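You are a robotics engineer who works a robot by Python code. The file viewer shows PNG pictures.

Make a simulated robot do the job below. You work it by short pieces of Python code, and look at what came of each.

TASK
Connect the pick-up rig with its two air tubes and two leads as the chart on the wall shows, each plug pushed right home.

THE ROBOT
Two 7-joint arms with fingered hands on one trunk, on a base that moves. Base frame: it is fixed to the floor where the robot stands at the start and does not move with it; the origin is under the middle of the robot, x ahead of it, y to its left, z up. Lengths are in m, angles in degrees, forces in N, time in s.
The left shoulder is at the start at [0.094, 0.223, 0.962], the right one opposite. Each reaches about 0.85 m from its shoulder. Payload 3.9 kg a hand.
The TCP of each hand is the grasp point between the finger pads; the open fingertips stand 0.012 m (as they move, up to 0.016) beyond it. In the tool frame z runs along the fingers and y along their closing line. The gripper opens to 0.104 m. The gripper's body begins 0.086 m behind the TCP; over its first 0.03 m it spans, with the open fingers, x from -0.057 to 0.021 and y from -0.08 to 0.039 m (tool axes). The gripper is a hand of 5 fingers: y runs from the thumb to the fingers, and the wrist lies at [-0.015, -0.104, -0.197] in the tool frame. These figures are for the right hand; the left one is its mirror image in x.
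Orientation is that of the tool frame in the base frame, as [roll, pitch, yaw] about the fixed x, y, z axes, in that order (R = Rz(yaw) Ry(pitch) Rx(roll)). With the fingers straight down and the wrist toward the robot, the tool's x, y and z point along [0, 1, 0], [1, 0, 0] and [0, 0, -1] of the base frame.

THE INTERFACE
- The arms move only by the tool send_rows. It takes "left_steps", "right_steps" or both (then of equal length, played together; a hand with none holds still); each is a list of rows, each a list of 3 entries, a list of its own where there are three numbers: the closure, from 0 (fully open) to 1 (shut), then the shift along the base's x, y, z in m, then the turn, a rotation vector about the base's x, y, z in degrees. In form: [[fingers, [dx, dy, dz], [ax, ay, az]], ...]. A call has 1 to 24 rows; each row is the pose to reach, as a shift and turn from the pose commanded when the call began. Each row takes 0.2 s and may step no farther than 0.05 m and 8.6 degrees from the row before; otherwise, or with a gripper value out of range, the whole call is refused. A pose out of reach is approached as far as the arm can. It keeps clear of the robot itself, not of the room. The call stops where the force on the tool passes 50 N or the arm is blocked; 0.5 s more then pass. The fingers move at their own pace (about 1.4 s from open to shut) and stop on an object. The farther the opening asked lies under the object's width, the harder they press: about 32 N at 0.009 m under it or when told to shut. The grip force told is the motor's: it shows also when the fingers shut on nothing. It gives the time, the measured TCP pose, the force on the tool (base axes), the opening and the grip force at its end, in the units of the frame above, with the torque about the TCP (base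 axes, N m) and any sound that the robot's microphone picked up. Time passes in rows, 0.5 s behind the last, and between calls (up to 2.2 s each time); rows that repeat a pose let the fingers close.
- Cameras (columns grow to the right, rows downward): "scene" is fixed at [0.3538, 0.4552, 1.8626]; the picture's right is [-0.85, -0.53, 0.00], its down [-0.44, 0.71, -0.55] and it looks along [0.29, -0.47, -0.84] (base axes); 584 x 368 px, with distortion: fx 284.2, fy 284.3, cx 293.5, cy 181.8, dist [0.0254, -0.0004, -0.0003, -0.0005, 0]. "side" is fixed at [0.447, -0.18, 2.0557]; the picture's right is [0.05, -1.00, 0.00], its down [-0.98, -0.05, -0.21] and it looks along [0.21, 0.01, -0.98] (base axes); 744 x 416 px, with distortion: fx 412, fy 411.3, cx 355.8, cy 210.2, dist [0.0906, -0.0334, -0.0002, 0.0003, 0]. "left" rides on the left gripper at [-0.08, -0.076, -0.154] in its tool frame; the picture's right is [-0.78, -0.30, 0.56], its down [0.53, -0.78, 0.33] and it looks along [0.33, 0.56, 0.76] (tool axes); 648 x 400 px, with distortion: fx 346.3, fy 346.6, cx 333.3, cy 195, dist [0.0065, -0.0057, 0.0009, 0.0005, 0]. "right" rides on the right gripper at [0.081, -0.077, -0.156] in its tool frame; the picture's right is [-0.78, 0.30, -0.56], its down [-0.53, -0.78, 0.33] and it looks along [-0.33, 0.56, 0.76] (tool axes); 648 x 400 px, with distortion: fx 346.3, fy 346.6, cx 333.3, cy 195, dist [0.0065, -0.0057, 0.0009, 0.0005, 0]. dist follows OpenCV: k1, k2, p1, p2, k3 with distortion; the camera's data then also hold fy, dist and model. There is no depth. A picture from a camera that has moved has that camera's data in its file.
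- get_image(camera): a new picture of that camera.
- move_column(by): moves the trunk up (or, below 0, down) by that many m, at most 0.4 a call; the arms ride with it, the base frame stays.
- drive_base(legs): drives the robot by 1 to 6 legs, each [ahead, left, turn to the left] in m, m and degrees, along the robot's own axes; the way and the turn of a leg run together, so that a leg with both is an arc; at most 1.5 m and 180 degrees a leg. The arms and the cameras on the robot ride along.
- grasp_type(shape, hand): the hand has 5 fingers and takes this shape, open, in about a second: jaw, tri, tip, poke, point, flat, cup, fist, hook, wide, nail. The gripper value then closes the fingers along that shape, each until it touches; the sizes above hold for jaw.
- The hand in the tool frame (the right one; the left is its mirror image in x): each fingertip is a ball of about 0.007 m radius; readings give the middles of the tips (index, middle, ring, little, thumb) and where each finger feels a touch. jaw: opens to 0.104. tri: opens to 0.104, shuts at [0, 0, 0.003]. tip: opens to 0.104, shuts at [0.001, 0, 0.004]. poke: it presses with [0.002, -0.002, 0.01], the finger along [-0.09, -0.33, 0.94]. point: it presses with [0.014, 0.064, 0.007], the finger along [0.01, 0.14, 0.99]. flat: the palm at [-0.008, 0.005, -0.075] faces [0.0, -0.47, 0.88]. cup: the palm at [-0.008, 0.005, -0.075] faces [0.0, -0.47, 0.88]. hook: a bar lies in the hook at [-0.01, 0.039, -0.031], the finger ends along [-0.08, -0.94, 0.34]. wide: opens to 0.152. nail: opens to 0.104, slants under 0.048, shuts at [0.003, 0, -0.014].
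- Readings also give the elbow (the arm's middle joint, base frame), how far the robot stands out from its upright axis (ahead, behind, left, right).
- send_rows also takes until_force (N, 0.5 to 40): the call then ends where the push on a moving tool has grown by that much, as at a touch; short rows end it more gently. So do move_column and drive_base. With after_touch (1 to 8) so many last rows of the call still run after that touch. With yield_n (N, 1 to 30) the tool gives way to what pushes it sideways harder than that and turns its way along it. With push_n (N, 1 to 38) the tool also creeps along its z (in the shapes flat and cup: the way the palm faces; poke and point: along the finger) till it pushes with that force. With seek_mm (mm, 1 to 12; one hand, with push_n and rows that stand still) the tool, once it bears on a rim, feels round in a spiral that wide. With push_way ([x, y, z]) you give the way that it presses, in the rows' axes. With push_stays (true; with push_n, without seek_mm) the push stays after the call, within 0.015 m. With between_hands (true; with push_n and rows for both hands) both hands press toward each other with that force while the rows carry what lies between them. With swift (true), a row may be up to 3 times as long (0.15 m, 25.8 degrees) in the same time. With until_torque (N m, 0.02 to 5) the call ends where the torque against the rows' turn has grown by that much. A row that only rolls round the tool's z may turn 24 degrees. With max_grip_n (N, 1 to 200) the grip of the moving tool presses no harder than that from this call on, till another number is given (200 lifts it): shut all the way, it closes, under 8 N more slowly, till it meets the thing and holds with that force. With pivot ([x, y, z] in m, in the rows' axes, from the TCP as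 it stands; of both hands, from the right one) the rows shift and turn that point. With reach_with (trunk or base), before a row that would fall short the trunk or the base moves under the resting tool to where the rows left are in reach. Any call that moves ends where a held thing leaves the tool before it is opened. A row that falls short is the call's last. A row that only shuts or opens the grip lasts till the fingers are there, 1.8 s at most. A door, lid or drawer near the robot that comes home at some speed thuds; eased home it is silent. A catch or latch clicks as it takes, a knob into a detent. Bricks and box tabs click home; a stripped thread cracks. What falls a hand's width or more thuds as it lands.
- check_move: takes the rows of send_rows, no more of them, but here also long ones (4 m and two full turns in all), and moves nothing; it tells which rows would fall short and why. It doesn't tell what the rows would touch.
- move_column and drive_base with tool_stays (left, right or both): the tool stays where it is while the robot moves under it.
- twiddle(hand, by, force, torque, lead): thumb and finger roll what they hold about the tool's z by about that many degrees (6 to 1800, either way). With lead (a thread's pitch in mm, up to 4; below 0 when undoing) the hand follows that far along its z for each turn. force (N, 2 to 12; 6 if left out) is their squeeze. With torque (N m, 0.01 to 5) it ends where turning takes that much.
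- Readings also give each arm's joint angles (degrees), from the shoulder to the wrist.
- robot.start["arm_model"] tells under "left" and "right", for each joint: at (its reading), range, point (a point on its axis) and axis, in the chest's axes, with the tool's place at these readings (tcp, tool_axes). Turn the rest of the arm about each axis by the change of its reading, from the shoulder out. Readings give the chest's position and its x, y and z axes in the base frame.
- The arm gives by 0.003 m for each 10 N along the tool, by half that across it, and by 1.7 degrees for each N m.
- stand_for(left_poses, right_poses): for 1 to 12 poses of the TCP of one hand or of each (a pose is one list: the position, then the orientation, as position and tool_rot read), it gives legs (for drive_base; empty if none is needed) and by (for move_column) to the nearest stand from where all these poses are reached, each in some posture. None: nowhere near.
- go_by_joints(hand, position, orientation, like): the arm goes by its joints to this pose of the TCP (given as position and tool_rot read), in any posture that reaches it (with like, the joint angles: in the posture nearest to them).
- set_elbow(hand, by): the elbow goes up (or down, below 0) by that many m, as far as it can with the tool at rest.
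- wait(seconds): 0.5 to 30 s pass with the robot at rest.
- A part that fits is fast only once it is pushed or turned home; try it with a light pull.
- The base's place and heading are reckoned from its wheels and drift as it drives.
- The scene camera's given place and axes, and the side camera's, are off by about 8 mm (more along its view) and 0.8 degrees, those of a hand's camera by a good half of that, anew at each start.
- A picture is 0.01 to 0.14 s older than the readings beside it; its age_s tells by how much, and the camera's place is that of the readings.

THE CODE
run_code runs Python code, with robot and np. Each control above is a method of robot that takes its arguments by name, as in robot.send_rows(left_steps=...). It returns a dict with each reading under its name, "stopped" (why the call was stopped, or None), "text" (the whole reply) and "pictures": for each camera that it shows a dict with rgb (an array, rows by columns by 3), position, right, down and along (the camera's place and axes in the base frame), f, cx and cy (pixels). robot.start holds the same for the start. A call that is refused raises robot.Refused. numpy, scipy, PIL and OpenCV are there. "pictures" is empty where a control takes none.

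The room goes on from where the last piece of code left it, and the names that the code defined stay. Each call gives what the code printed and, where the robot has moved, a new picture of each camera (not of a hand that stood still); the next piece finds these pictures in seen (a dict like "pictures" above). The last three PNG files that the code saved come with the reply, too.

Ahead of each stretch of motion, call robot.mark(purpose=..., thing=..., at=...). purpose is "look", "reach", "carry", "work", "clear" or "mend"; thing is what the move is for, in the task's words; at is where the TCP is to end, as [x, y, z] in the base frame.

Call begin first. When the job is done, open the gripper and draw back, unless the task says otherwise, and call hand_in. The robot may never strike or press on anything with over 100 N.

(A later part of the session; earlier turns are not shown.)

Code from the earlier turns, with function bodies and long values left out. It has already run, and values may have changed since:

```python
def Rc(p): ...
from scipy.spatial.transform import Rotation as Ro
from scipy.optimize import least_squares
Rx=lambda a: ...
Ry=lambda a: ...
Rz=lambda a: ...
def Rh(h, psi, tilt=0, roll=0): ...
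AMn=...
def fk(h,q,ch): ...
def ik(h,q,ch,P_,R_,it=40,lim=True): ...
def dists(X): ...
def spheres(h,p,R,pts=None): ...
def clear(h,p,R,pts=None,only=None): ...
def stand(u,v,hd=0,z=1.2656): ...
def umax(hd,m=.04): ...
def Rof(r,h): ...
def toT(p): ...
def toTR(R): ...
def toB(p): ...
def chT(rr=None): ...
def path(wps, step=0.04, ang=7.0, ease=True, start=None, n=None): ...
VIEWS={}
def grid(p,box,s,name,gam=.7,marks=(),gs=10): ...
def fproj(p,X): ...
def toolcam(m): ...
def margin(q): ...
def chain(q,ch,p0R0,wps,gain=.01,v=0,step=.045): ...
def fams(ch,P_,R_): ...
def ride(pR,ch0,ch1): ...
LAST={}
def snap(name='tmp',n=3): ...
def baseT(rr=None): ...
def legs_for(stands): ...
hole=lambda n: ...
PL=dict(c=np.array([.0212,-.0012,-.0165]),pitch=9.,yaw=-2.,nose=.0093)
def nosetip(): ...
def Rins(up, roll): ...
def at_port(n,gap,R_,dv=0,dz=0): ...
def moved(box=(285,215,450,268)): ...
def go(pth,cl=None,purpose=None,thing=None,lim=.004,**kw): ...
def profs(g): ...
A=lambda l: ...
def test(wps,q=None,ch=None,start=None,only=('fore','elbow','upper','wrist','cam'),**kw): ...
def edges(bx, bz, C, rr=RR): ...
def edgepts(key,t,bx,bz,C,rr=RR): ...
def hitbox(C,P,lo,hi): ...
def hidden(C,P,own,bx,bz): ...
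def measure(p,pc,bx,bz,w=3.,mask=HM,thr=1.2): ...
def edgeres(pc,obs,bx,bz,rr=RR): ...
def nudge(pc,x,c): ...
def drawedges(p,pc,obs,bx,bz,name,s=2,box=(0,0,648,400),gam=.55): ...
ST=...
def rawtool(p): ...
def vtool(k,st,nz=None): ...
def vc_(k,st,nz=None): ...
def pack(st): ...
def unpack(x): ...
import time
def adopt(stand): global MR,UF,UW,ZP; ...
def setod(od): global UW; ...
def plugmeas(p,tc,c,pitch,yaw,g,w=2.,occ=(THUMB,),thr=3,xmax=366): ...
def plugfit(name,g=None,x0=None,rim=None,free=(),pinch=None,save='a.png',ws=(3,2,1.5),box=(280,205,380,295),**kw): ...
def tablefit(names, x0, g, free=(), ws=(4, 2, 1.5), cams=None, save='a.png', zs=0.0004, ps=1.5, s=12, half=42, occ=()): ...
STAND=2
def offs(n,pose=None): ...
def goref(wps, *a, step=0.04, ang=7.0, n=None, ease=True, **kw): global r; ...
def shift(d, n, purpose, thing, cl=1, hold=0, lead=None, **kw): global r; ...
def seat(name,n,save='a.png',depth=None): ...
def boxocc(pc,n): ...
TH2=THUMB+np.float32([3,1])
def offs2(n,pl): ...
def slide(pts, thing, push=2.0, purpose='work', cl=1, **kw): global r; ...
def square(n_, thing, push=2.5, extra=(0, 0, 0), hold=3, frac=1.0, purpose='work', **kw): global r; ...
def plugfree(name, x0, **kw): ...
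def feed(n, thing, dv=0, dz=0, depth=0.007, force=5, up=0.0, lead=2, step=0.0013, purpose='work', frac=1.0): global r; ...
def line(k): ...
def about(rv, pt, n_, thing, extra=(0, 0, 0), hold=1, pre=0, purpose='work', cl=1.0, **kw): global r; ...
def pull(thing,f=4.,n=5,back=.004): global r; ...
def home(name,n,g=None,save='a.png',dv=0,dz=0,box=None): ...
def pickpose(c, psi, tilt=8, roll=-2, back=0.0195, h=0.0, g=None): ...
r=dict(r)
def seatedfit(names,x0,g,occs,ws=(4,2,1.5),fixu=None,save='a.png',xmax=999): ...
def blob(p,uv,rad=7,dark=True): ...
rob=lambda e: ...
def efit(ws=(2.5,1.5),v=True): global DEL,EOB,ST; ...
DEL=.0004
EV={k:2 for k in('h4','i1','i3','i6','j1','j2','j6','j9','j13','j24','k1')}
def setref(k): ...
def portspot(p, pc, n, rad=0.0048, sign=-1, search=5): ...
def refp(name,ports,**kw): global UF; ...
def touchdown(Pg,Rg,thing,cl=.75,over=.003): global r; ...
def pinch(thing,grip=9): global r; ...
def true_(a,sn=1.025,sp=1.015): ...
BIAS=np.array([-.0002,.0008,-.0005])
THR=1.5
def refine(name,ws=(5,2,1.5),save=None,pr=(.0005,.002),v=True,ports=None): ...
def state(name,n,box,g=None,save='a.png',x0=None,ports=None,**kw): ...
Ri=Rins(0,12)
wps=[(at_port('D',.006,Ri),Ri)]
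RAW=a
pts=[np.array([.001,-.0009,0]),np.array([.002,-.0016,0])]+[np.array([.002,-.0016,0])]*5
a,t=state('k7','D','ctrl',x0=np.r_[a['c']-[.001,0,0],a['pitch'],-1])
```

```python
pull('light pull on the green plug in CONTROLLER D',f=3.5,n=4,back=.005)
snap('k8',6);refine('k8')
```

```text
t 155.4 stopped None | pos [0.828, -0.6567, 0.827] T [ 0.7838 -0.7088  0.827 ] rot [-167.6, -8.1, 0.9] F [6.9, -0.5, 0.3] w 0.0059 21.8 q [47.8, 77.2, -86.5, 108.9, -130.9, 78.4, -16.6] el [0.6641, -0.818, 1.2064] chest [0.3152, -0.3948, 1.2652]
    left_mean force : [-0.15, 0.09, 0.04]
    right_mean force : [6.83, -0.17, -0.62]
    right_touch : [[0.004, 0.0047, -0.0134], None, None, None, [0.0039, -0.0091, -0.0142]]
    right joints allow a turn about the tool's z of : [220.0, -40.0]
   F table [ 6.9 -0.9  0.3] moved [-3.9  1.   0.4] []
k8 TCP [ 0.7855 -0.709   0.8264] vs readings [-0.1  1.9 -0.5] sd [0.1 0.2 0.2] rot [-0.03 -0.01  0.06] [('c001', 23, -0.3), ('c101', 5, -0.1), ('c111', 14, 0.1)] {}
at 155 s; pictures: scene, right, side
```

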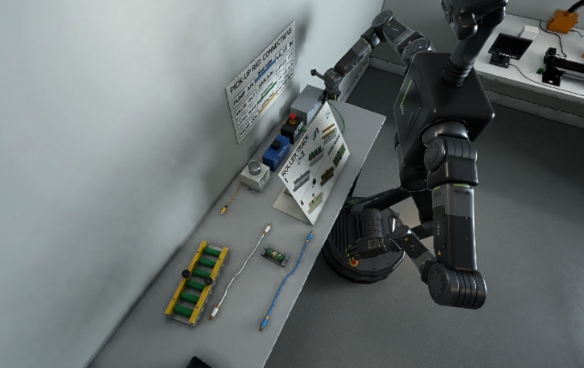

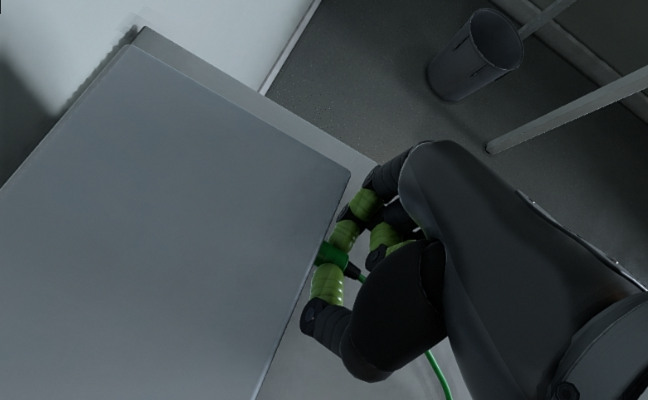

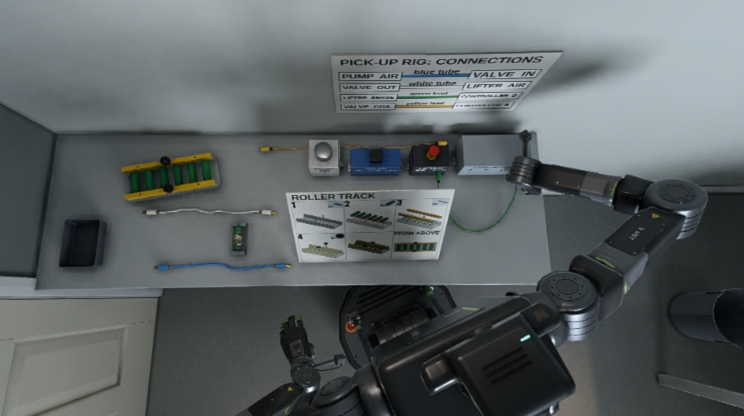

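```python
def best(ch,P_,o):
    out=[]
    for f in fams(ch,np.array(P_),Rh('right',*o)):
        ok=[t for t in f if t[2]>.004 and margin(t[0]).min()>4]
        if ok:
            b=max(ok,key=lambda t:min(t[2],.02)*1000+min(margin(t[0]).min(),20)*.5);out.append('q3 %d..%d best %s c%.3f m%d'%(min(t[0][2] for t in ok),max(t[0][2] for t in ok),b[0].round(0).astype(int).tolist(),b[2],margin(b[0]).min()))
    return out
TG={'PA':((.778,-.125,.8265),(0,3,8)),'VI':((.778,-.228,.8265),(0,3,12)),'VO':((.778,-.279,.8265),(0,3,15)),'VC':((.778,-.329,.8265),(0,3,15)),'LA':((.778,-.418,.8265),(0,3,5)),'B':((.778,-.615,.8265),(0,6,12)),
'bL':((.527,.345,.793),(90,3,-2)),'wR':((.69,.06,.793),(-90,3,-2)),'wL':((.69,.39,.793),(90,3,-2)),'yL':((.8945,.058,.793),(90,3,-5)),'left':((.80,0,.793),(60,3,-2)),'right':((.74,-.60,.793),(-90,3,-2))}
print(AMn['right']['rg'].tolist())
t0=time.time()
for s in((.295,-.05,68),(.295,-.13,66),(.30,-.19,60),(.305,-.25,54)):
    print('stand',s,'umax %.3f'%umax(s[2]));ch=stand(*s)
    for n,(P_,o) in TG.items():print('   ',n,best(ch,P_,o))
print(time.time()-t0)
```

```text
[[-66.0, 170.0], [-23.0, 147.0], [-147.0, 147.0], [2.0, 144.0], [-164.0, 164.0], [-115.0, 115.0], [-172.0, 172.0]]
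stand (0.295, -0.05, 68) umax 0.294
    PA ['q3 -141..-13 best [67, 93, -121, 121, -117, 74, 17] c0.027 m22']
    VI ['q3 -141..-38 best [57, 108, -125, 123, -127, 57, 11] c0.023 m21']
    VO ['q3 -139..-63 best [47, 112, -125, 120, -133, 42, 11] c0.022 m22']
    VC ['q3 -139..-93 best [37, 112, -126, 116, -139, 31, 17] c0.023 m20']
    LA ['q3 -141..-100 best [24, 106, -127, 109, -147, 27, 29] c0.025 m17']
    B []
    bL ['q3 -142..-84 best [75, 0, -125, 73, -118, 86, -23] c0.152 m21']
    wR ['q3 -139..-30 best [75, 67, -126, 95, -49, 49, 64] c0.055 m20']
    wL ['q3 -136..-75 best [75, 12, -124, 59, -121, 73, -43] c0.126 m23']
    yL ['q3 -137..-137 best [79, 71, -138, 104, -160, 63, -33] c0.053 m4']
    left ['q3 -137..-41 best [71, 68, -130, 115, -143, 83, -8] c0.017 m17']
    right []
stand (0.295, -0.13, 66) umax 0.295
    PA ['q3 -135..-13 best [74, 78, -121, 114, -108, 79, 20] c0.027 m26']
    VI ['q3 -142..-21 best [68, 97, -123, 122, -120, 69, 14] c0.025 m21']
    VO ['q3 -141..-34 best [59, 105, -122, 123, -126, 59, 11] c0.023 m20']
    VC ['q3 -141..-42 best [58, 111, -126, 122, -129, 53, 7] c0.021 m21']
    LA ['q3 -141..-48 best [40, 109, -122, 117, -132, 48, 12] c0.023 m24']
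    B []
    bL ['q3 -137..-86 best [59, -10, -93, 40, -147, 90, -52] c0.117 m12']
    wR ['q3 -139..-55 best [74, 53, -121, 81, -44, 55, 66] c0.070 m26']
    wL []
    yL ['q3 -139..-79 best [79, 57, -132, 93, -149, 63, -38] c0.063 m14']
    left ['q3 -138..-59 best [72, 55, -124, 105, -133, 85, -13] c0.012 m22']
    right ['q3 -139..-54 best [-9, 79, -124, 56, 25, 62, -49] c0.052 m23', 'q3 -142..-132 best [112, 140, -137, 56, -96, 92, -9] c0.029 m7']
stand (0.3, -0.19, 60) umax 0.297
    PA ['q3 -136..-49 best [80, 59, -123, 104, -99, 80, 20] c0.027 m24']
    VI ['q3 -137..-14 best [76, 80, -123, 117, -113, 76, 18] c0.025 m24']
    VO ['q3 -141..-5 best [69, 90, -120, 122, -120, 71, 13] c0.024 m22']
    VC ['q3 -142..-23 best [70, 98, -124, 123, -124, 67, 9] c0.023 m21']
    LA ['q3 -140..-30 best [61, 103, -124, 121, -127, 68, 6] c0.022 m23']
    B ['q3 -141..-129 best [35, 110, -133, 103, -152, 20, 22] c0.051 m12']
    bL []
    wR ['q3 -141..-74 best [75, 34, -123, 63, -36, 61, 63] c0.070 m24']
    wL []
    yL ['q3 -141..-82 best [74, 43, -120, 79, -143, 65, -49] c0.058 m20']
    left ['q3 -112..-78 best [55, 44, -92, 91, -142, 97, -31] c0.008 m18']
    right ['q3 -140..-45 best [18, 92, -121, 73, -14, 52, -22] c0.052 m26', 'q3 -140..-133 best [116, 138, -137, 73, -101, 97, 7] c0.052 m8']
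stand (0.305, -0.25, 54) umax 0.301
    PA ['q3 -137..-68 best [84, 40, -125, 90, -90, 80, 16] c0.027 m22']
    VI ['q3 -137..-50 best [81, 61, -124, 108, -104, 78, 19] c0.025 m23']
    VO ['q3 -142..-32 best [76, 72, -120, 115, -112, 76, 17] c0.024 m26']
    VC ['q3 -139..-9 best [77, 81, -124, 119, -117, 74, 14] c0.024 m22']
    LA ['q3 -136..1 best [70, 88, -123, 119, -121, 79, 9] c0.025 m24']
    B ['q3 -137..-64 best [51, 113, -125, 113, -135, 43, -3] c0.057 m21']
    bL []
    wR ['q3 -140..-113 best [72, 10, -127, 30, -25, 76, 56] c0.017 m19']
    wL []
    yL ['q3 -137..-85 best [74, 23, -123, 58, -133, 59, -58] c0.042 m24']
    left []
    right ['q3 -140..-35 best [47, 96, -123, 83, -47, 57, 8] c0.052 m23']
5.156695365905762
at 155 s; pictures: none, as the robot has not moved
```

```python
q0=np.array(r['right_joint angles'],float);ch0=chT();print(baseT())
W=lambda u,v,z,psi,tilt=0,roll=0:(np.array([u,v,z]),Rh('right',psi,tilt,roll))
def run(q,ch,start,segs,v=0):
    for nm,wps in segs:
        q,w,mm,ms=chain(q,ch,start,wps,v=v);start=wps[-1];print('  %-8s'%nm,q.round(0).astype(int).tolist(),fk('right',q,ch)[2][3].round(2),w,'margin',mm,'miss',ms)
    return q,start
for s in((.30,-.19,60),(.302,-.22,57),(.30,-.22,60),(.30,-.21,63)):
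    print(s,umax(s[2]));ch1=stand(*s)
    trav=W(.75,-.02,1.14,-30,0,10);tr0=ride(trav,ch1,ch0);print('  travel pose now',tr0[0].round(3))
    q,st=run(q0,ch0,LAST['ref'],[('out',[(LAST['ref'][0]+[-.012,-.004,.03],LAST['ref'][1]),W(.75,-.62,1.0,-25,4,10),tr0])])
    q,st=run(q,ch1,trav,[('wR',[W(.70,.06,.98,-75,3,0),W(.69,.06,.86,-90,3,-2),W(.69,.06,.793,-90,3,-2)]),
      ('hang',[W(.70,.07,.95,-88,10,0),W(.74,.04,1.17,-70,25,10),W(.77,-.05,1.26,-50,30,10)]),
      ('right',[W(.80,-.30,1.27,-20,30,10),W(.78,-.60,1.22,0,25,15)]),
      ('lay',[W(.79,-.52,1.13,10,15,15),W(.785,-.39,1.02,8,6,12),W(.775,-.30,.90,0,3,10),W(.762,-.279,.8265,0,3,10),W(.786,-.279,.8265,0,3,10)]),
      ('pick2',[W(.775,-.285,.88,0,3,10),W(.775,-.42,.92,-20,3,10),W(.73,-.57,.89,-80,3,0),W(.71,-.575,.793,-90,3,-2)]),
      ('LA',[W(.73,-.56,.87,-70,3,0),W(.765,-.47,.885,-15,3,3),W(.762,-.418,.8265,0,3,3),W(.786,-.418,.8265,0,3,3)]),
      ('yL',[W(.775,-.41,.89,0,3,5),W(.79,-.25,.97,20,3,5),W(.85,0,.95,70,3,0),W(.8945,.058,.793,90,3,-5)])])
```

```text
(np.float64(0.3154111514663616), np.float64(-0.4057289933924354), np.float64(24.398886608875056))
(0.3, -0.19, 60) 0.29741669750802296
  travel pose now [ 0.778 -0.531  1.139]
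  out      [105, 55, -95, 98, -60, 115, 49] [ 0.7  -0.76  1.32] (0.057, 'cam', 'wall') margin 0 miss 0.0
  wR       [65, 37, -101, 63, -55, 68, 71] [ 0.78 -0.17  1.15] (0.051, 'upper', 'sheet') margin 2 miss 0.0
  hang     [145, 30, -147, 87, -38, 115, 60] [ 0.72 -0.21  1.49] (0.063, 'upper', 'sheet') margin 0 miss 0.002
  right    [170, 55, -147, 144, -41, 115, 55] [ 0.75 -0.38  1.46] (0.115, 'cam', 'wall') margin 0 miss 0.404
  lay      [94, 85, -145, 119, -115, 74, 14] [ 0.8  -0.42  1.25] (0.002, 'wrist', 'sheet') margin 0 miss 0.393
  pick2    [103, 133, -145, 83, -87, 83, 14] [ 0.61 -0.59  1.2 ] (0.016, 'wrist', 'sheet') margin 2 miss 0.0
  LA       [69, 102, -129, 119, -126, 72, 4] [ 0.75 -0.5   1.27] (0.01, 'fore', 'sheet') margin 6 miss 0.0
  yL       [63, 46, -102, 79, -150, 70, -58] [ 0.8  -0.22  1.15] (0.016, 'wrist', 'sheet') margin 6 miss 0.0
(0.302, -0.22, 57) 0.2991872647664938
  travel pose now [ 0.798 -0.481  1.139]
  out      [103, 45, -95, 89, -61, 115, 46] [ 0.72 -0.71  1.32] (0.034, 'cam', 'wall') margin 0 miss 0.0
  wR       [65, 26, -99, 50, -55, 74, 68] [ 0.75 -0.17  1.14] (0.031, 'elbow', 'sheet') margin 2 miss 0.0
  hang     [139, 21, -147, 77, -35, 115, 55] [ 0.7  -0.21  1.49] (0.044, 'elbow', 'sheet') margin 0 miss 0.002
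  right    [170, 56, -147, 144, -46, 115, 50] [ 0.74 -0.43  1.45] (0.108, 'cam', 'wall') margin 0 miss 0.359
  lay      [94, 73, -145, 116, -109, 72, 17] [ 0.81 -0.41  1.26] (0.002, 'wrist', 'sheet') margin 0 miss 0.348
  pick2    [108, 130, -145, 88, -90, 86, 21] [ 0.61 -0.63  1.19] (0.016, 'wrist', 'sheet') margin 2 miss 0.0
  LA       [74, 95, -130, 119, -123, 77, 6] [ 0.76 -0.52  1.26] (0.011, 'wrist', 'sheet') margin 6 miss 0.0
  yL       [69, 35, -111, 69, -144, 66, -58] [ 0.78 -0.21  1.16] (0.016, 'wrist', 'sheet') margin 6 miss 0.0
(0.3, -0.22, 60) 0.29741669750802296
  travel pose now [ 0.795 -0.507  1.139]
  out      [104, 50, -95, 92, -61, 115, 47] [ 0.71 -0.73  1.32] (0.04, 'cam', 'wall') margin 0 miss 0.0
  wR       [65, 31, -99, 54, -54, 72, 69] [ 0.76 -0.17  1.14] (0.039, 'upper', 'sheet') margin 2 miss 0.0
  hang     [141, 26, -147, 80, -37, 115, 58] [ 0.71 -0.21  1.49] (0.052, 'upper', 'sheet') margin 0 miss 0.003
  right    [170, 55, -147, 144, -43, 115, 54] [ 0.75 -0.41  1.45] (0.113, 'cam', 'wall') margin 0 miss 0.375
  lay      [94, 79, -145, 117, -111, 72, 17] [ 0.81 -0.41  1.26] (0.002, 'wrist', 'sheet') margin 0 miss 0.364
  pick2    [105, 133, -144, 87, -89, 85, 20] [ 0.61 -0.62  1.19] (0.016, 'wrist', 'sheet') margin 3 miss 0.0
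  LA       [72, 98, -130, 119, -123, 75, 7] [ 0.76 -0.52  1.26] (0.011, 'wrist', 'sheet') margin 7 miss 0.0
  yL       [67, 40, -107, 72, -146, 67, -57] [ 0.79 -0.21  1.16] (0.016, 'wrist', 'sheet') margin 6 miss 0.0
(0.3, -0.21, 63) 0.2960095318659303
  travel pose now [ 0.783 -0.54   1.139]
  out      [105, 56, -95, 97, -60, 115, 49] [ 0.7  -0.77  1.31] (0.055, 'cam', 'wall') margin 0 miss 0.0
  wR       [65, 38, -100, 61, -54, 68, 71] [ 0.78 -0.17  1.15] (0.052, 'upper', 'sheet') margin 2 miss 0.0
  hang     [144, 32, -147, 86, -38, 115, 62] [ 0.73 -0.22  1.49] (0.064, 'upper', 'sheet') margin 0 miss 0.006
  right    [170, 55, -147, 144, -38, 115, 58] [ 0.76 -0.38  1.46] (0.117, 'cam', 'wall') margin 0 miss 0.4
  lay      [93, 86, -145, 119, -115, 74, 16] [ 0.81 -0.42  1.25] (0.002, 'wrist', 'sheet') margin 0 miss 0.39
  pick2    [102, 135, -144, 85, -87, 82, 16] [ 0.62 -0.6   1.2 ] (0.016, 'wrist', 'sheet') margin 3 miss 0.0
  LA       [69, 103, -130, 120, -125, 72, 7] [ 0.77 -0.5   1.27] (0.011, 'fore', 'sheet') margin 7 miss 0.0
  yL       [62, 47, -101, 78, -149, 70, -57] [ 0.8  -0.22  1.15] (0.016, 'wrist', 'sheet') margin 6 miss 0.0
at 155 s; pictures: none, as the robot has not moved
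```

```python
RG=AMn['right']['rg']
def att(R_):
    ax=R_[:,0];psi=np.degrees(np.arctan2(ax[1],ax[0]));el=np.degrees(np.arcsin(ax[2]));B_=(Rz(psi)@Ry(-el)).T@R_@np.diag([1,-1,-1.]);return np.round([psi,el,np.degrees(np.arctan2(B_[2,1],B_[1,1]))]).astype(int).tolist()
def A_(psi,el=0,roll=0): return Rz(psi)@Ry(-el)@Rx(roll)@np.diag([1,-1,-1.])
def opt(q0,ch,knots,init=None,mg=14,cl=.03,v=True):
    # knots: dict(p=, ps=sigma, R= or (psi,el,roll) wishes with sigmas, ch=)
    N=len(knots);qs=[];q=np.array(q0,float)
    for k in knots:
        if init is None:q=np.clip(ik('right',q,k.get('ch',ch),np.array(k['p']),A_(*k['a']),it=30)[0],RG[:,0]+5,RG[:,1]-5)
        qs.append(q)
    x0=np.ravel(qs if init is None else init)
    def one(q,k):
        p,R,pts,_=fk('right',q,k.get('ch',ch));Rw=A_(*k['a']);e=np.degrees(Ro.from_matrix(R@Rw.T).as_rotvec());B=Rz(k['a'][0])@Ry(-k['a'][1]);e=B.T@e;s=np.ones(3)*k.get('s',.3)
        X,rr,nm_=spheres('right',p,R,pts);d=np.min([dd-rr for dd in dists(X).values()],0);d=d[np.array(nm_)!='hand'] if k.get('near') else d
        return np.r_[(p-k['p'])/k.get('ps',.002),e[::-1]/s,np.maximum(0,k.get('mg',mg)-np.minimum(q-RG[:,0],RG[:,1]-q))/2,np.maximum(0,k.get('cl',cl)-d)/.004]
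    def res(x):
        Q=x.reshape(N,7);return np.concatenate([one(q,k) for q,k in zip(Q,knots)]+[(np.diff(np.vstack([q0,Q]),axis=0)/18).ravel()])
    def jc(x):
        Q=x.reshape(N,7);bl=[]
        for q,k in zip(Q,knots):
            f0=one(q,k);bl.append(np.array([(one(q+e*.01,k)-f0)/.01 for e in np.eye(7)]).T)
        from scipy.linalg import block_diag
        D=(np.eye(7*N)-np.eye(7*N,k=-7))/18;return np.vstack([block_diag(*bl),D])
    s_=least_squares(res,x0,jc,max_nfev=80);Q=s_.x.reshape(N,7);out=[]
    for q,k in zip(Q,knots):
        p,R,pts,_=fk('right',q,k.get('ch',ch));out.append((p,R))
        if v:print('   ',p.round(3),att(R),q.round(0).astype(int).tolist(),'el',pts[3].round(2),clear('right',p,R,pts))
    return out,Q
SM=(.30,-.21,60);ch1=stand(*SM);qw=np.array([70,32,-110,57,-48,68,66.])
K=lambda p,a,s=.3,ps=.002,**kw:dict(p=np.array(p),a=a,s=s,ps=ps,**kw)
kn=[K((.69,.06,.793),(-90,3,-2),near=1,cl=.012),K((.70,.07,.95),(-85,12,10),(15,15,20),.015),K((.74,.04,1.16),(-60,30,30),(40,20,60),(.03,.03,.01)),K((.78,-.10,1.26),(-30,35,50),(50,20,90),(.03,.05,.01)),
 K((.80,-.35,1.26),(0,35,60),(50,20,90),(.02,.05,.01)),K((.78,-.60,1.20),(10,30,60),(30,20,90),(.015,.015,.01)),K((.785,-.50,1.11),(10,15,40),(20,15,60),.015),K((.785,-.39,1.0),(8,6,20),(10,8,30),.01,cl=.02),K((.772,-.30,.89),(0,3,12),(3,1,8),.003,cl=.012),K((.768,-.279,.8265),(0,3,10),(.3,.3,8),near=1,cl=.012)]
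t0=time.time();wp,Q=opt(qw,ch1,kn);print(time.time()-t0)
q,st=run(Q[0],ch1,wp[0],[(str(i),[w]) for i,w in enumerate(wp[1:])])
```

```text
[0.69  0.06  0.793] [-90, 3, -2] [63, 34, -96, 57, -58, 72, 71] el [ 0.77 -0.18  1.14] (0.001, 'hand', 'cradle')
    [0.701 0.068 0.949] [-76, -4, 2] [71, 43, -80, 78, -68, 87, 77] el [ 0.8  -0.21  1.19] (0.076, 'hand', 'sheet')
    [0.745 0.031 1.159] [-39, -16, 37] [80, 59, -57, 108, -78, 101, 60] el [ 0.83 -0.29  1.25] (0.059, 'elbow', 'wall')
    [ 0.794 -0.114  1.259] [-29, -2, 62] [73, 91, -31, 130, -77, 101, 41] el [ 0.79 -0.47  1.28] (0.096, 'cam', 'wall')
    [ 0.826 -0.316  1.256] [-53, 21, 41] [47, 133, -25, 130, -68, 102, 35] el [ 0.64 -0.56  1.43] (0.106, 'hand', 'wall')
    [ 0.784 -0.601  1.192] [-15, 44, -58] [-9, 135, -67, 123, -88, 102, 33] el [ 0.73 -0.4   1.48] (0.041, 'cam', 'wall')
    [ 0.791 -0.502  1.106] [-11, 19, -39] [-6, 129, -50, 130, -88, 101, 18] el [ 0.74 -0.41  1.46] (0.042, 'cam', 'wall')
    [ 0.789 -0.39   0.997] [-2, 3, -15] [-1, 112, -40, 131, -95, 97, 9] el [ 0.78 -0.45  1.37] (0.034, 'hand', 'sheet')
    [ 0.772 -0.3    0.89 ] [0, 3, 7] [1, 94, -42, 128, -111, 85, 14] el [ 0.79 -0.46  1.28] (0.015, 'wrist', 'sheet')
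    [ 0.768 -0.279  0.826] [0, 3, 10] [1, 81, -45, 120, -120, 86, 13] el [ 0.79 -0.46  1.2 ] (0.011, 'wrist', 'sheet')
7.899516344070435
  0        [79, 44, -93, 78, -60, 81, 74] [ 0.8  -0.2   1.22] (0.051, 'upper', 'sheet') margin 34 miss 0.0
  1        [99, 63, -82, 108, -71, 91, 57] [ 0.83 -0.31  1.3 ] (0.059, 'elbow', 'wall') margin 24 miss 0.0
  2        [110, 90, -68, 130, -77, 102, 41] [ 0.79 -0.47  1.28] (0.06, 'elbow', 'wall') margin 13 miss 0.0
  3        [55, 121, -24, 130, -72, 115, 40] [ 0.68 -0.56  1.37] (0.098, 'elbow', 'wall') margin 0 miss 0.0
  4        [7, 131, -71, 123, -93, 115, 33] [ 0.71 -0.46  1.47] (0.041, 'cam', 'wall') margin 0 miss 0.0
  5        [8, 123, -56, 130, -92, 112, 18] [ 0.74 -0.46  1.43] (0.041, 'cam', 'wall') margin 1 miss 0.0
  6        [9, 108, -47, 131, -97, 103, 8] [ 0.77 -0.47  1.35] (0.044, 'cam', 'wall') margin 4 miss 0.0
  7        [7, 94, -49, 128, -111, 86, 13] [ 0.79 -0.47  1.27] (0.015, 'wrist', 'sheet') margin 13 miss 0.0
  8        [6, 82, -50, 120, -120, 85, 14] [ 0.79 -0.46  1.21] (0.006, 'wrist', 'sheet') margin 18 miss 0.0
at 155 s; pictures: none, as the robot has not moved
```

```python
for s in((.305,-.31,48),(.31,-.33,38),(.312,-.28,35),(.31,-.25,42)):
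    print('stand',s,'umax %.3f'%umax(s[2]));ch=stand(*s)
    for n in('VO','VC','LA','B','right','yL','wR'):print('     ',n,best(ch,*TG[n]))
    kn=[K((.768,-.279,.8265),(0,3,10),(.3,.3,8),near=1,cl=.012),K((.772,-.30,.89),(0,3,12),(3,1,8),.003,cl=.012),K((.785,-.39,1.0),(8,6,20),(10,8,30),.01,cl=.02),K((.785,-.50,1.11),(10,15,40),(20,15,60),.015),K((.78,-.58,1.18),(10,25,50),(30,20,90),(.015,.015,.01)),K((.80,-.35,1.22),(0,25,50),(50,20,90),(.02,.05,.01)),K((.78,-.15,1.22),(-20,25,50),(50,20,90),(.03,.05,.01))]
    wp,Q=opt(np.array([60,70,-95,110,-115,75,5.]),ch,kn)
```

```text
stand (0.305, -0.31, 48) umax 0.307
      VO ['q3 -142..-57 best [81, 53, -122, 105, -104, 76, 16] c0.024 m25']
      VC ['q3 -139..-38 best [82, 61, -125, 110, -108, 75, 15] c0.024 m21']
      LA ['q3 -137..-35 best [77, 70, -123, 113, -112, 84, 12] c0.027 m23']
      B ['q3 -142..-33 best [66, 105, -124, 117, -132, 61, -6] c0.057 m23']
      right ['q3 -140..-5 best [65, 90, -126, 88, -59, 64, 25] c0.052 m20']
      yL []
      wR []
    [ 0.769 -0.279  0.826] [0, 3, 13] [58, 55, -92, 105, -113, 93, 13] el [ 0.79 -0.5   1.16] (0.009, 'wrist', 'sheet')
    [ 0.772 -0.3    0.89 ] [0, 3, 15] [59, 65, -83, 116, -111, 98, 11] el [ 0.78 -0.54  1.19] (0.02, 'wrist', 'sheet')
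    [ 0.786 -0.39   1.   ] [6, 1, 19] [62, 90, -72, 130, -100, 100, -7] el [ 0.74 -0.66  1.26] (0.039, 'hand', 'sheet')
    [ 0.792 -0.499  1.108] [-1, 2, 22] [65, 118, -60, 131, -84, 101, -25] el [ 0.62 -0.74  1.33] (0.047, 'cam', 'wall')
    [ 0.791 -0.571  1.178] [-8, 11, 21] [66, 134, -52, 130, -82, 102, -32] el [ 0.53 -0.76  1.36] (0.076, 'cam', 'wall')
    [ 0.806 -0.348  1.219] [14, 20, 50] [73, 108, -44, 130, -77, 88, -32] el [ 0.66 -0.72  1.3 ] (0.072, 'cam', 'wall')
    [ 0.779 -0.195  1.22 ] [25, 24, 65] [71, 85, -47, 127, -84, 75, -29] el [ 0.75 -0.64  1.27] (0.073, 'cam', 'wall')
stand (0.31, -0.33, 38) umax 0.318
      VO ['q3 -137..-76 best [84, 35, -125, 94, -97, 75, 12] c0.024 m22']
      VC ['q3 -140..-64 best [81, 45, -121, 101, -104, 78, 11] c0.024 m26']
      LA ['q3 -139..-61 best [82, 52, -126, 105, -106, 84, 10] c0.026 m20']
      B ['q3 -139..-8 best [76, 91, -126, 116, -129, 70, -8] c0.057 m21']
      right ['q3 -140..-1 best [72, 77, -126, 85, -62, 70, 31] c0.052 m21']
      yL []
      wR []
    [ 0.769 -0.279  0.826] [0, 3, 15] [63, 41, -94, 96, -113, 93, 8] el [ 0.76 -0.51  1.15] (0.009, 'wrist', 'sheet')
    [ 0.772 -0.3    0.89 ] [0, 3, 17] [65, 49, -88, 107, -111, 100, 8] el [ 0.77 -0.55  1.17] (0.02, 'hand', 'sheet')
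    [ 0.786 -0.39   1.   ] [7, 3, 24] [71, 74, -77, 125, -103, 101, -9] el [ 0.73 -0.68  1.23] (0.037, 'hand', 'sheet')
    [ 0.79  -0.498  1.108] [1, 6, 31] [77, 101, -65, 130, -88, 101, -24] el [ 0.62 -0.78  1.28] (0.063, 'cam', 'wall')
    [ 0.787 -0.576  1.179] [-8, 14, 35] [80, 118, -56, 130, -83, 101, -30] el [ 0.53 -0.82  1.3 ] (0.097, 'cam', 'wall')
    [ 0.802 -0.353  1.22 ] [13, 25, 54] [83, 89, -54, 130, -86, 86, -27] el [ 0.67 -0.74  1.28] (0.087, 'cam', 'wall')
    [ 0.777 -0.196  1.22 ] [21, 26, 68] [80, 66, -58, 123, -93, 75, -24] el [ 0.75 -0.64  1.25] (0.083, 'cam', 'wall')
stand (0.312, -0.28, 35) umax 0.323
      VO ['q3 -139..-78 best [85, 39, -127, 99, -100, 74, 11] c0.024 m20']
      VC ['q3 -136..-73 best [82, 49, -123, 105, -107, 76, 9] c0.023 m23']
      LA ['q3 -142..-78 best [78, 58, -122, 108, -112, 86, 6] c0.023 m25']
      B ['q3 -140..-17 best [71, 94, -121, 113, -130, 67, -15] c0.057 m26']
      right ['q3 -135..-2 best [68, 78, -120, 81, -65, 73, 26] c0.052 m26']
      yL []
      wR []
    [ 0.769 -0.279  0.826] [0, 3, 14] [62, 45, -94, 100, -115, 94, 6] el [ 0.75 -0.51  1.15] (0.009, 'wrist', 'sheet')
    [ 0.772 -0.3    0.89 ] [0, 3, 16] [64, 53, -87, 111, -113, 100, 5] el [ 0.75 -0.55  1.17] (0.02, 'hand', 'sheet')
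    [ 0.786 -0.39   1.   ] [6, 4, 22] [69, 78, -77, 127, -105, 101, -13] el [ 0.7  -0.67  1.24] (0.035, 'hand', 'sheet')
    [ 0.79  -0.499  1.108] [0, 8, 27] [75, 104, -64, 130, -92, 101, -28] el [ 0.59 -0.75  1.29] (0.071, 'cam', 'wall')
    [ 0.785 -0.576  1.179] [-10, 18, 30] [79, 120, -56, 130, -89, 101, -33] el [ 0.5  -0.78  1.31] (0.109, 'cam', 'wall')
    [ 0.804 -0.351  1.22 ] [11, 25, 52] [82, 92, -53, 130, -85, 88, -30] el [ 0.64 -0.72  1.28] (0.093, 'cam', 'wall')
    [ 0.778 -0.193  1.22 ] [21, 26, 65] [80, 70, -56, 125, -91, 76, -27] el [ 0.73 -0.63  1.25] (0.088, 'cam', 'wall')
stand (0.31, -0.25, 42) umax 0.313
      VO ['q3 -137..-66 best [82, 55, -124, 108, -107, 76, 13] c0.024 m22']
      VC ['q3 -141..-54 best [78, 65, -120, 112, -113, 77, 10] c0.024 m26']
      LA ['q3 -140..-51 best [78, 72, -126, 114, -117, 83, 6] c0.024 m21']
      B ['q3 -141..-35 best [68, 106, -124, 112, -131, 58, -16] c0.057 m23']
      right ['q3 -141..21 best [60, 88, -120, 82, -61, 68, 19] c0.052 m26']
      yL ['q3 -140..-118 best [72, 3, -126, 38, -124, 53, -69] c0.011 m21']
      wR []
    [ 0.769 -0.279  0.826] [0, 3, 12] [58, 57, -93, 108, -116, 93, 9] el [ 0.77 -0.49  1.16] (0.01, 'wrist', 'sheet')
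    [ 0.772 -0.3    0.89 ] [0, 3, 15] [59, 67, -85, 119, -113, 97, 6] el [ 0.76 -0.54  1.19] (0.02, 'wrist', 'sheet')
    [ 0.787 -0.39   1.   ] [5, 2, 17] [63, 91, -74, 130, -103, 100, -14] el [ 0.7  -0.64  1.27] (0.038, 'hand', 'sheet')
    [ 0.791 -0.499  1.108] [-3, 5, 20] [68, 118, -62, 130, -90, 101, -30] el [ 0.58 -0.71  1.33] (0.059, 'cam', 'wall')
    [ 0.785 -0.575  1.179] [-11, 16, 20] [71, 133, -56, 130, -90, 101, -36] el [ 0.49 -0.73  1.35] (0.098, 'cam', 'wall')
    [ 0.807 -0.349  1.219] [11, 22, 48] [77, 108, -48, 130, -79, 89, -35] el [ 0.62 -0.7   1.3 ] (0.082, 'cam', 'wall')
    [ 0.779 -0.192  1.22 ] [23, 25, 63] [76, 86, -50, 129, -83, 77, -32] el [ 0.72 -0.62  1.27] (0.083, 'cam', 'wall')
at 155 s; pictures: none, as the robot has not moved
```

```python
for s in((.295,-.06,68),(.30,-.02,56),(.305,.02,48),(.31,.05,40),(.27,-.02,60)):
    print('stand',s,'umax %.3f'%umax(s[2]));ch=stand(*s)
    for n in('bL','wR','left','VI','PA'):print('     ',n,best(ch,*TG[n]))
    kn=[K((.527,.345,.793),(90,3,-2),near=1,cl=.012),K((.56,.29,.98),(85,15,10),(20,15,40),.02),K((.62,.17,1.12),(70,25,30),(30,20,90),.02),K((.68,.08,1.2),(50,30,50),(30,20,90),(.03,.03,.01)),K((.83,.12,1.18),(60,25,40),(25,20,90),(.015,.015,.01)),K((.81,0,1.08),(30,15,30),(25,15,60),.015),K((.785,-.13,.97),(8,6,20),(10,8,30),.01,cl=.02),K((.772,-.21,.89),(0,3,12),(3,1,8),.003,cl=.012),K((.768,-.228,.8265),(0,3,10),(.3,.3,8),near=1,cl=.012)]
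    wp,Q=opt(np.array([65,5,-110,70,-125,90,-25.]),ch,kn)
```

```text
stand (0.295, -0.06, 68) umax 0.294
      bL ['q3 -142..-83 best [75, -1, -125, 70, -117, 86, -25] c0.151 m21']
      wR ['q3 -138..-37 best [75, 66, -125, 93, -48, 49, 64] c0.055 m21']
      left ['q3 -136..-48 best [65, 68, -122, 115, -143, 85, -10] c0.015 m20']
      VI ['q3 -141..-36 best [58, 107, -124, 123, -127, 58, 12] c0.023 m20']
      PA ['q3 -141..-9 best [67, 91, -120, 121, -116, 75, 18] c0.027 m23']
    [0.527 0.345 0.793] [90, 3, -2] [69, 2, -114, 70, -127, 92, -29] el [0.61 0.15 1.14] (0.01, 'hand', 'table')
    [0.561 0.294 0.979] [85, 4, 18] [86, 31, -98, 107, -108, 96, -29] el [0.75 0.08 1.24] (0.131, 'elbow', 'wall')
    [0.622 0.178 1.118] [79, 6, 29] [100, 61, -85, 130, -87, 101, -32] el [ 0.83 -0.08  1.3 ] (0.057, 'elbow', 'wall')
    [0.697 0.117 1.199] [60, 13, 42] [108, 86, -77, 130, -76, 101, -36] el [ 0.82 -0.22  1.28] (0.062, 'elbow', 'wall')
    [0.827 0.118 1.18 ] [38, 21, 40] [104, 93, -80, 123, -95, 97, -33] el [ 0.81 -0.26  1.27] (0.054, 'cam', 'wall')
    [0.814 0.003 1.077] [24, 6, 30] [96, 106, -88, 130, -94, 101, -23] el [ 0.78 -0.32  1.26] (0.038, 'cam', 'wall')
    [ 0.79  -0.129  0.967] [5, -4, 11] [83, 113, -104, 131, -101, 99, -8] el [ 0.75 -0.35  1.27] (0.037, 'cam', 'wall')
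    [ 0.773 -0.21   0.89 ] [-1, 3, 5] [73, 114, -121, 131, -120, 83, 5] el [ 0.75 -0.36  1.29] (0.016, 'wrist', 'sheet')
    [ 0.768 -0.228  0.827] [0, 3, 8] [70, 107, -133, 124, -127, 68, 12] el [ 0.77 -0.33  1.28] (0.012, 'wrist', 'sheet')
stand (0.3, -0.02, 56) umax 0.300
      bL ['q3 -141..-91 best [62, -5, -108, 70, -139, 97, -36] c0.110 m18']
      wR ['q3 -141..-57 best [74, 56, -123, 90, -52, 54, 65] c0.072 m23']
      left ['q3 -142..-77 best [72, 59, -128, 113, -143, 84, -14] c0.010 m18']
      VI ['q3 -138..-28 best [64, 101, -121, 121, -126, 66, 3] c0.020 m23']
      PA ['q3 -140..-10 best [77, 82, -126, 118, -116, 78, 13] c0.026 m21']
    [0.527 0.345 0.793] [90, 3, -2] [68, -7, -118, 70, -129, 92, -31] el [0.61 0.14 1.14] (0.01, 'hand', 'table')
    [0.561 0.294 0.979] [85, 5, 16] [88, 19, -101, 107, -110, 95, -29] el [0.74 0.08 1.25] (0.141, 'upper', 'sheet')
    [0.623 0.178 1.118] [78, 7, 24] [104, 48, -90, 130, -89, 100, -31] el [ 0.81 -0.08  1.32] (0.076, 'elbow', 'wall')
    [0.698 0.116 1.199] [60, 14, 34] [114, 72, -84, 130, -78, 101, -34] el [ 0.81 -0.22  1.32] (0.08, 'elbow', 'wall')
    [0.827 0.118 1.18 ] [40, 23, 33] [110, 79, -89, 122, -98, 97, -32] el [ 0.8  -0.25  1.29] (0.07, 'hand', 'wall')
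    [0.813 0.002 1.078] [26, 9, 28] [103, 94, -96, 130, -98, 101, -24] el [ 0.76 -0.32  1.26] (0.053, 'cam', 'wall')
    [ 0.789 -0.129  0.968] [6, -2, 15] [90, 105, -108, 131, -105, 99, -13] el [ 0.72 -0.37  1.26] (0.044, 'hand', 'sheet')
    [ 0.772 -0.21   0.89 ] [0, 3, 9] [80, 109, -122, 130, -122, 85, -3] el [ 0.7  -0.39  1.27] (0.017, 'wrist', 'sheet')
    [ 0.768 -0.228  0.827] [0, 3, 8] [75, 99, -132, 122, -127, 73, 5] el [ 0.74 -0.35  1.26] (0.011, 'fore', 'sheet')
stand (0.305, 0.02, 48) umax 0.307
      bL ['q3 -135..-99 best [60, -7, -109, 74, -142, 99, -36] c0.110 m15']
      wR ['q3 -141..-72 best [75, 51, -123, 90, -54, 57, 64] c0.081 m24']
      left ['q3 -142..-129 best [73, 55, -129, 112, -146, 84, -18] c0.005 m17']
      VI ['q3 -139..-23 best [-14, 99, -47, 118, -123, 58, 3] c0.020 m25']
      PA ['q3 -140..-23 best [78, 78, -126, 117, -117, 79, 9] c0.024 m20']
    [0.527 0.345 0.793] [90, 3, -2] [65, -9, -116, 75, -134, 95, -32] el [0.62 0.14 1.12] (0.01, 'hand', 'table')
    [0.561 0.294 0.978] [85, 5, 18] [84, 17, -97, 110, -112, 97, -32] el [0.75 0.07 1.23] (0.126, 'upper', 'sheet')
    [0.624 0.179 1.118] [78, 6, 26] [98, 45, -84, 130, -89, 101, -35] el [ 0.8  -0.09  1.3 ] (0.082, 'elbow', 'wall')
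    [0.7   0.113 1.199] [59, 14, 35] [107, 69, -77, 130, -78, 101, -39] el [ 0.79 -0.23  1.31] (0.099, 'elbow', 'wall')
    [0.826 0.118 1.18 ] [40, 24, 34] [102, 76, -81, 122, -98, 94, -37] el [ 0.78 -0.26  1.29] (0.07, 'hand', 'wall')
    [0.813 0.002 1.078] [26, 11, 30] [93, 91, -87, 130, -99, 96, -29] el [ 0.73 -0.33  1.27] (0.057, 'cam', 'wall')
    [ 0.788 -0.129  0.968] [7, 0, 18] [80, 101, -98, 131, -107, 93, -18] el [ 0.69 -0.37  1.27] (0.041, 'hand', 'sheet')
    [ 0.772 -0.21   0.89 ] [0, 3, 10] [68, 103, -110, 128, -121, 82, -7] el [ 0.68 -0.38  1.28] (0.017, 'wrist', 'sheet')
    [ 0.769 -0.228  0.827] [0, 3, 5] [61, 93, -115, 119, -126, 75, 1] el [ 0.72 -0.34  1.26] (0.01, 'fore', 'sheet')
stand (0.31, 0.05, 40) umax 0.316
      bL ['q3 -125..-101 best [58, -11, -111, 77, -146, 100, -38] c0.109 m12']
      wR ['q3 -140..-79 best [75, 45, -122, 88, -55, 60, 62] c0.071 m24']
      left []
      VI ['q3 -139..-13 best [-45, 102, -14, 115, -121, 58, -2] c0.018 m21']
      PA ['q3 -140..-52 best [79, 72, -126, 114, -118, 80, 4] c0.022 m21']
    [0.527 0.345 0.793] [90, 3, -2] [60, -11, -113, 77, -144, 99, -37] el [0.62 0.12 1.1 ] (0.01, 'hand', 'table')
    [0.562 0.294 0.978] [86, 6, 18] [81, 13, -95, 112, -117, 99, -36] el [0.74 0.05 1.21] (0.111, 'upper', 'sheet')
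    [0.625 0.18  1.117] [78, 6, 24] [98, 40, -84, 130, -90, 101, -38] el [ 0.79 -0.1   1.31] (0.098, 'elbow', 'wall')
    [0.702 0.112 1.199] [59, 15, 29] [110, 62, -80, 130, -81, 101, -40] el [ 0.76 -0.23  1.33] (0.122, 'elbow', 'wall')
    [0.826 0.118 1.18 ] [42, 25, 28] [107, 67, -88, 122, -101, 93, -37] el [ 0.76 -0.25  1.31] (0.073, 'hand', 'wall')
    [0.812 0.001 1.079] [28, 13, 25] [102, 82, -97, 130, -103, 96, -30] el [ 0.72 -0.32  1.28] (0.072, 'cam', 'wall')
    [ 0.786 -0.129  0.969] [8, 3, 16] [93, 95, -110, 130, -112, 95, -20] el [ 0.67 -0.37  1.26] (0.034, 'hand', 'sheet')
    [ 0.772 -0.21   0.89 ] [0, 3, 8] [85, 96, -122, 124, -122, 87, -12] el [ 0.66 -0.38  1.26] (0.016, 'wrist', 'sheet')
    [ 0.769 -0.228  0.827] [0, 3, -1] [80, 82, -133, 115, -125, 83, -1] el [ 0.71 -0.32  1.24] (0.009, 'fore', 'sheet')
stand (0.27, -0.02, 60) umax 0.297
      bL ['q3 -142..-91 best [75, -2, -126, 75, -121, 85, -26] c0.152 m20']
      wR ['q3 -138..-51 best [75, 61, -125, 88, -48, 55, 60] c0.080 m22']
      left ['q3 -137..-137 best [79, 63, -137, 111, -142, 78, -13] c0.006 m9']
      VI ['q3 -140..-34 best [34, 102, -98, 117, -121, 55, 3] c0.020 m27']
      PA ['q3 -141..2 best [71, 88, -120, 115, -115, 76, 8] c0.023 m26']
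    [0.527 0.345 0.793] [90, 3, -2] [69, 1, -116, 75, -130, 92, -30] el [0.61 0.15 1.14] (0.01, 'hand', 'table')
    [0.561 0.294 0.979] [84, 5, 18] [86, 29, -98, 110, -111, 96, -32] el [0.74 0.06 1.24] (0.133, 'upper', 'sheet')
    [0.623 0.178 1.118] [76, 8, 27] [99, 59, -85, 130, -90, 101, -36] el [ 0.79 -0.1   1.3 ] (0.09, 'elbow', 'wall')
    [0.699 0.113 1.199] [58, 16, 37] [107, 83, -76, 130, -81, 101, -40] el [ 0.78 -0.24  1.29] (0.109, 'elbow', 'wall')
    [0.826 0.118 1.18 ] [39, 26, 36] [101, 89, -80, 122, -100, 93, -38] el [ 0.76 -0.26  1.27] (0.07, 'hand', 'wall')
    [0.812 0.002 1.078] [25, 13, 30] [93, 104, -87, 130, -101, 95, -29] el [ 0.72 -0.33  1.26] (0.063, 'cam', 'wall')
    [ 0.787 -0.129  0.969] [7, 2, 18] [80, 113, -100, 130, -108, 90, -17] el [ 0.68 -0.37  1.28] (0.037, 'hand', 'sheet')
    [ 0.772 -0.21   0.89 ] [0, 3, 10] [69, 112, -114, 126, -119, 78, -6] el [ 0.69 -0.37  1.3 ] (0.017, 'wrist', 'sheet')
    [ 0.768 -0.228  0.827] [0, 3, 7] [64, 101, -122, 118, -124, 69, 3] el [ 0.73 -0.33  1.28] (0.011, 'fore', 'sheet')
at 155 s; pictures: none, as the robot has not moved
```

```python
SL=(.295,-.06,68);chL=stand(*SL);P_,R_=LAST['ref'];ch0=chT();q0=np.array(r['right_joint angles'],float)
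trav=(np.array([.61,.22,1.125]),A_(74,6,28));tr0=ride(trav,chL,ch0);print(tr0[0].round(3),att(tr0[1]))
out=[(P_+[-.006,-.004,.028],R_),(np.array([.765,-.665,.96]),A_(8,6,18)),(np.array([.745,-.55,1.08]),A_(20,6,25)),tr0]
q,st=run(q0,ch0,(P_,R_),[(str(i),[w]) for i,w in enumerate(out)]);test(out,start=(P_,R_))
b0=baseT()
for t in np.linspace(0,1,7):
    s=np.array(b0)*(1-t)+np.array(SL)*t;p1,R1,pts,_=fk('right',q,stand(*s));print(s.round(2),p1.round(2),clear('right',p1,R1,pts))
q,st=run(q,chL,trav,[('a',[(np.array([.555,.31,.98]),A_(86,4,12))]),('b',[(np.array([.527,.345,.86]),A_(90,3,0))]),('c',[(np.array([.527,.345,.793]),A_(90,3,-2))])])
print(legs_for([(.298,-.233,46),SL]))
```

```text
[ 0.734 -0.422  1.124] [30, 6, 28]
  0        [49, 80, -85, 113, -129, 81, -18] [ 0.6  -0.87  1.22] (0.075, 'cam', 'wall') margin 31 miss 0.0
  1        [57, 87, -75, 126, -117, 90, -30] [ 0.58 -0.89  1.25] (0.081, 'cam', 'wall') margin 18 miss 0.0
  2        [71, 73, -61, 131, -98, 109, -31] [ 0.64 -0.84  1.24] (0.095, 'cam', 'wall') margin 6 miss 0.0
  3        [82, 49, -65, 122, -94, 115, -26] [ 0.72 -0.73  1.24] (0.115, 'cam', 'wall') margin 0 miss 0.0
   rows 13 q [ 83.  49. -65. 122. -93. 115. -26.] el [ 0.72 -0.73  1.24] (0.076, 'cam', 'wall') (0.015, 'hand', 'ctl') miss 0.000
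[ 0.32 -0.41 24.4 ] [ 0.74 -0.42  1.12] (0.066, 'hand', 'sheet')
[ 0.31 -0.35 31.67] [ 0.73 -0.31  1.12] (0.066, 'hand', 'sheet')
[ 0.31 -0.29 38.93] [ 0.72 -0.2   1.12] (0.064, 'hand', 'sheet')
[ 0.31 -0.23 46.2 ] [ 0.7  -0.09  1.12] (0.06, 'hand', 'sheet')
[ 0.3  -0.18 53.47] [0.68 0.02 1.12] (0.06, 'hand', 'sheet')
[ 0.3  -0.12 60.73] [0.65 0.12 1.12] (0.07, 'elbow', 'wall')
[ 0.3  -0.06 68.  ] [0.61 0.22 1.12] (0.075, 'elbow', 'wall')
  a        [76, 25, -86, 103, -119, 110, -33] [0.73 0.1  1.19] (0.083, 'elbow', 'wall') margin 0 miss 0.0
  b        [69, 9, -101, 81, -132, 103, -34] [0.65 0.14 1.15] (0.108, 'upper', 'sheet') margin 6 miss 0.0
  c        [64, 4, -106, 70, -136, 96, -33] [0.62 0.14 1.12] (0.112, 'upper', 'sheet') margin 14 miss 0.0
[[0.08584517586657713, 0.15208087607527043, 21.60111339112494], [0.14434116323630455, 0.09733540664316098, 22.000000000000007]]
at 155 s; pictures: none, as the robot has not moved
```

```python
trav=(np.array([.61,.23,1.125]),A_(76,6,42));tr0=ride(trav,chL,ch0)
out=[(P_+[-.005,-.004,.028],R_),(np.array([.765,-.665,.96]),A_(8,6,22)),(np.array([.745,-.55,1.08]),A_(20,6,35)),tr0];test(out,start=(P_,R_))
r=dict(r);r['right_position']=toB(P_).tolist();pth=[(P_+[.002,0,0],R_)]+path(out,step=.043,start=(P_,R_))
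go(pth,[.82,.8]+[.72]*(len(pth)-2),'clear','green lead plug in CONTROLLER D')
snap('m4',6);grid(VIEWS['m4'],(0,0,648,400),2,'a.png',gam=.6,gs=20)
print(moved())
```

```text
rows 13 q [ 77.  55. -59. 119. -89. 103. -37.] el [ 0.7  -0.76  1.23] (0.076, 'cam', 'wall') (0.015, 'hand', 'ctl') miss 0.000
t 158.5 stopped None | pos [0.7611, -0.365, 1.1261] T [ 0.7359 -0.4134  1.1261] rot [-138.4, -5.7, 36.1] F [0.0, 0.3, -0.1] w 0.0288 0.0 q [80.6, 56.7, -63.0, 120.2, -86.8, 101.9, -35.7] el [0.7497, -0.7152, 1.2393] chest [0.3153, -0.3944, 1.2636]
    right joints allow a turn about the tool's z of : [240.0, -100.0]
   now [ 0.736  -0.4158  1.1261] aim [ 0.741  -0.4149  1.124 ] elbow [ 0.7  -0.77  1.24] (0.164, 'wrist', 'wall')
[-0.14  0.03]
at 159 s; pictures: scene, right, side, a.png
```

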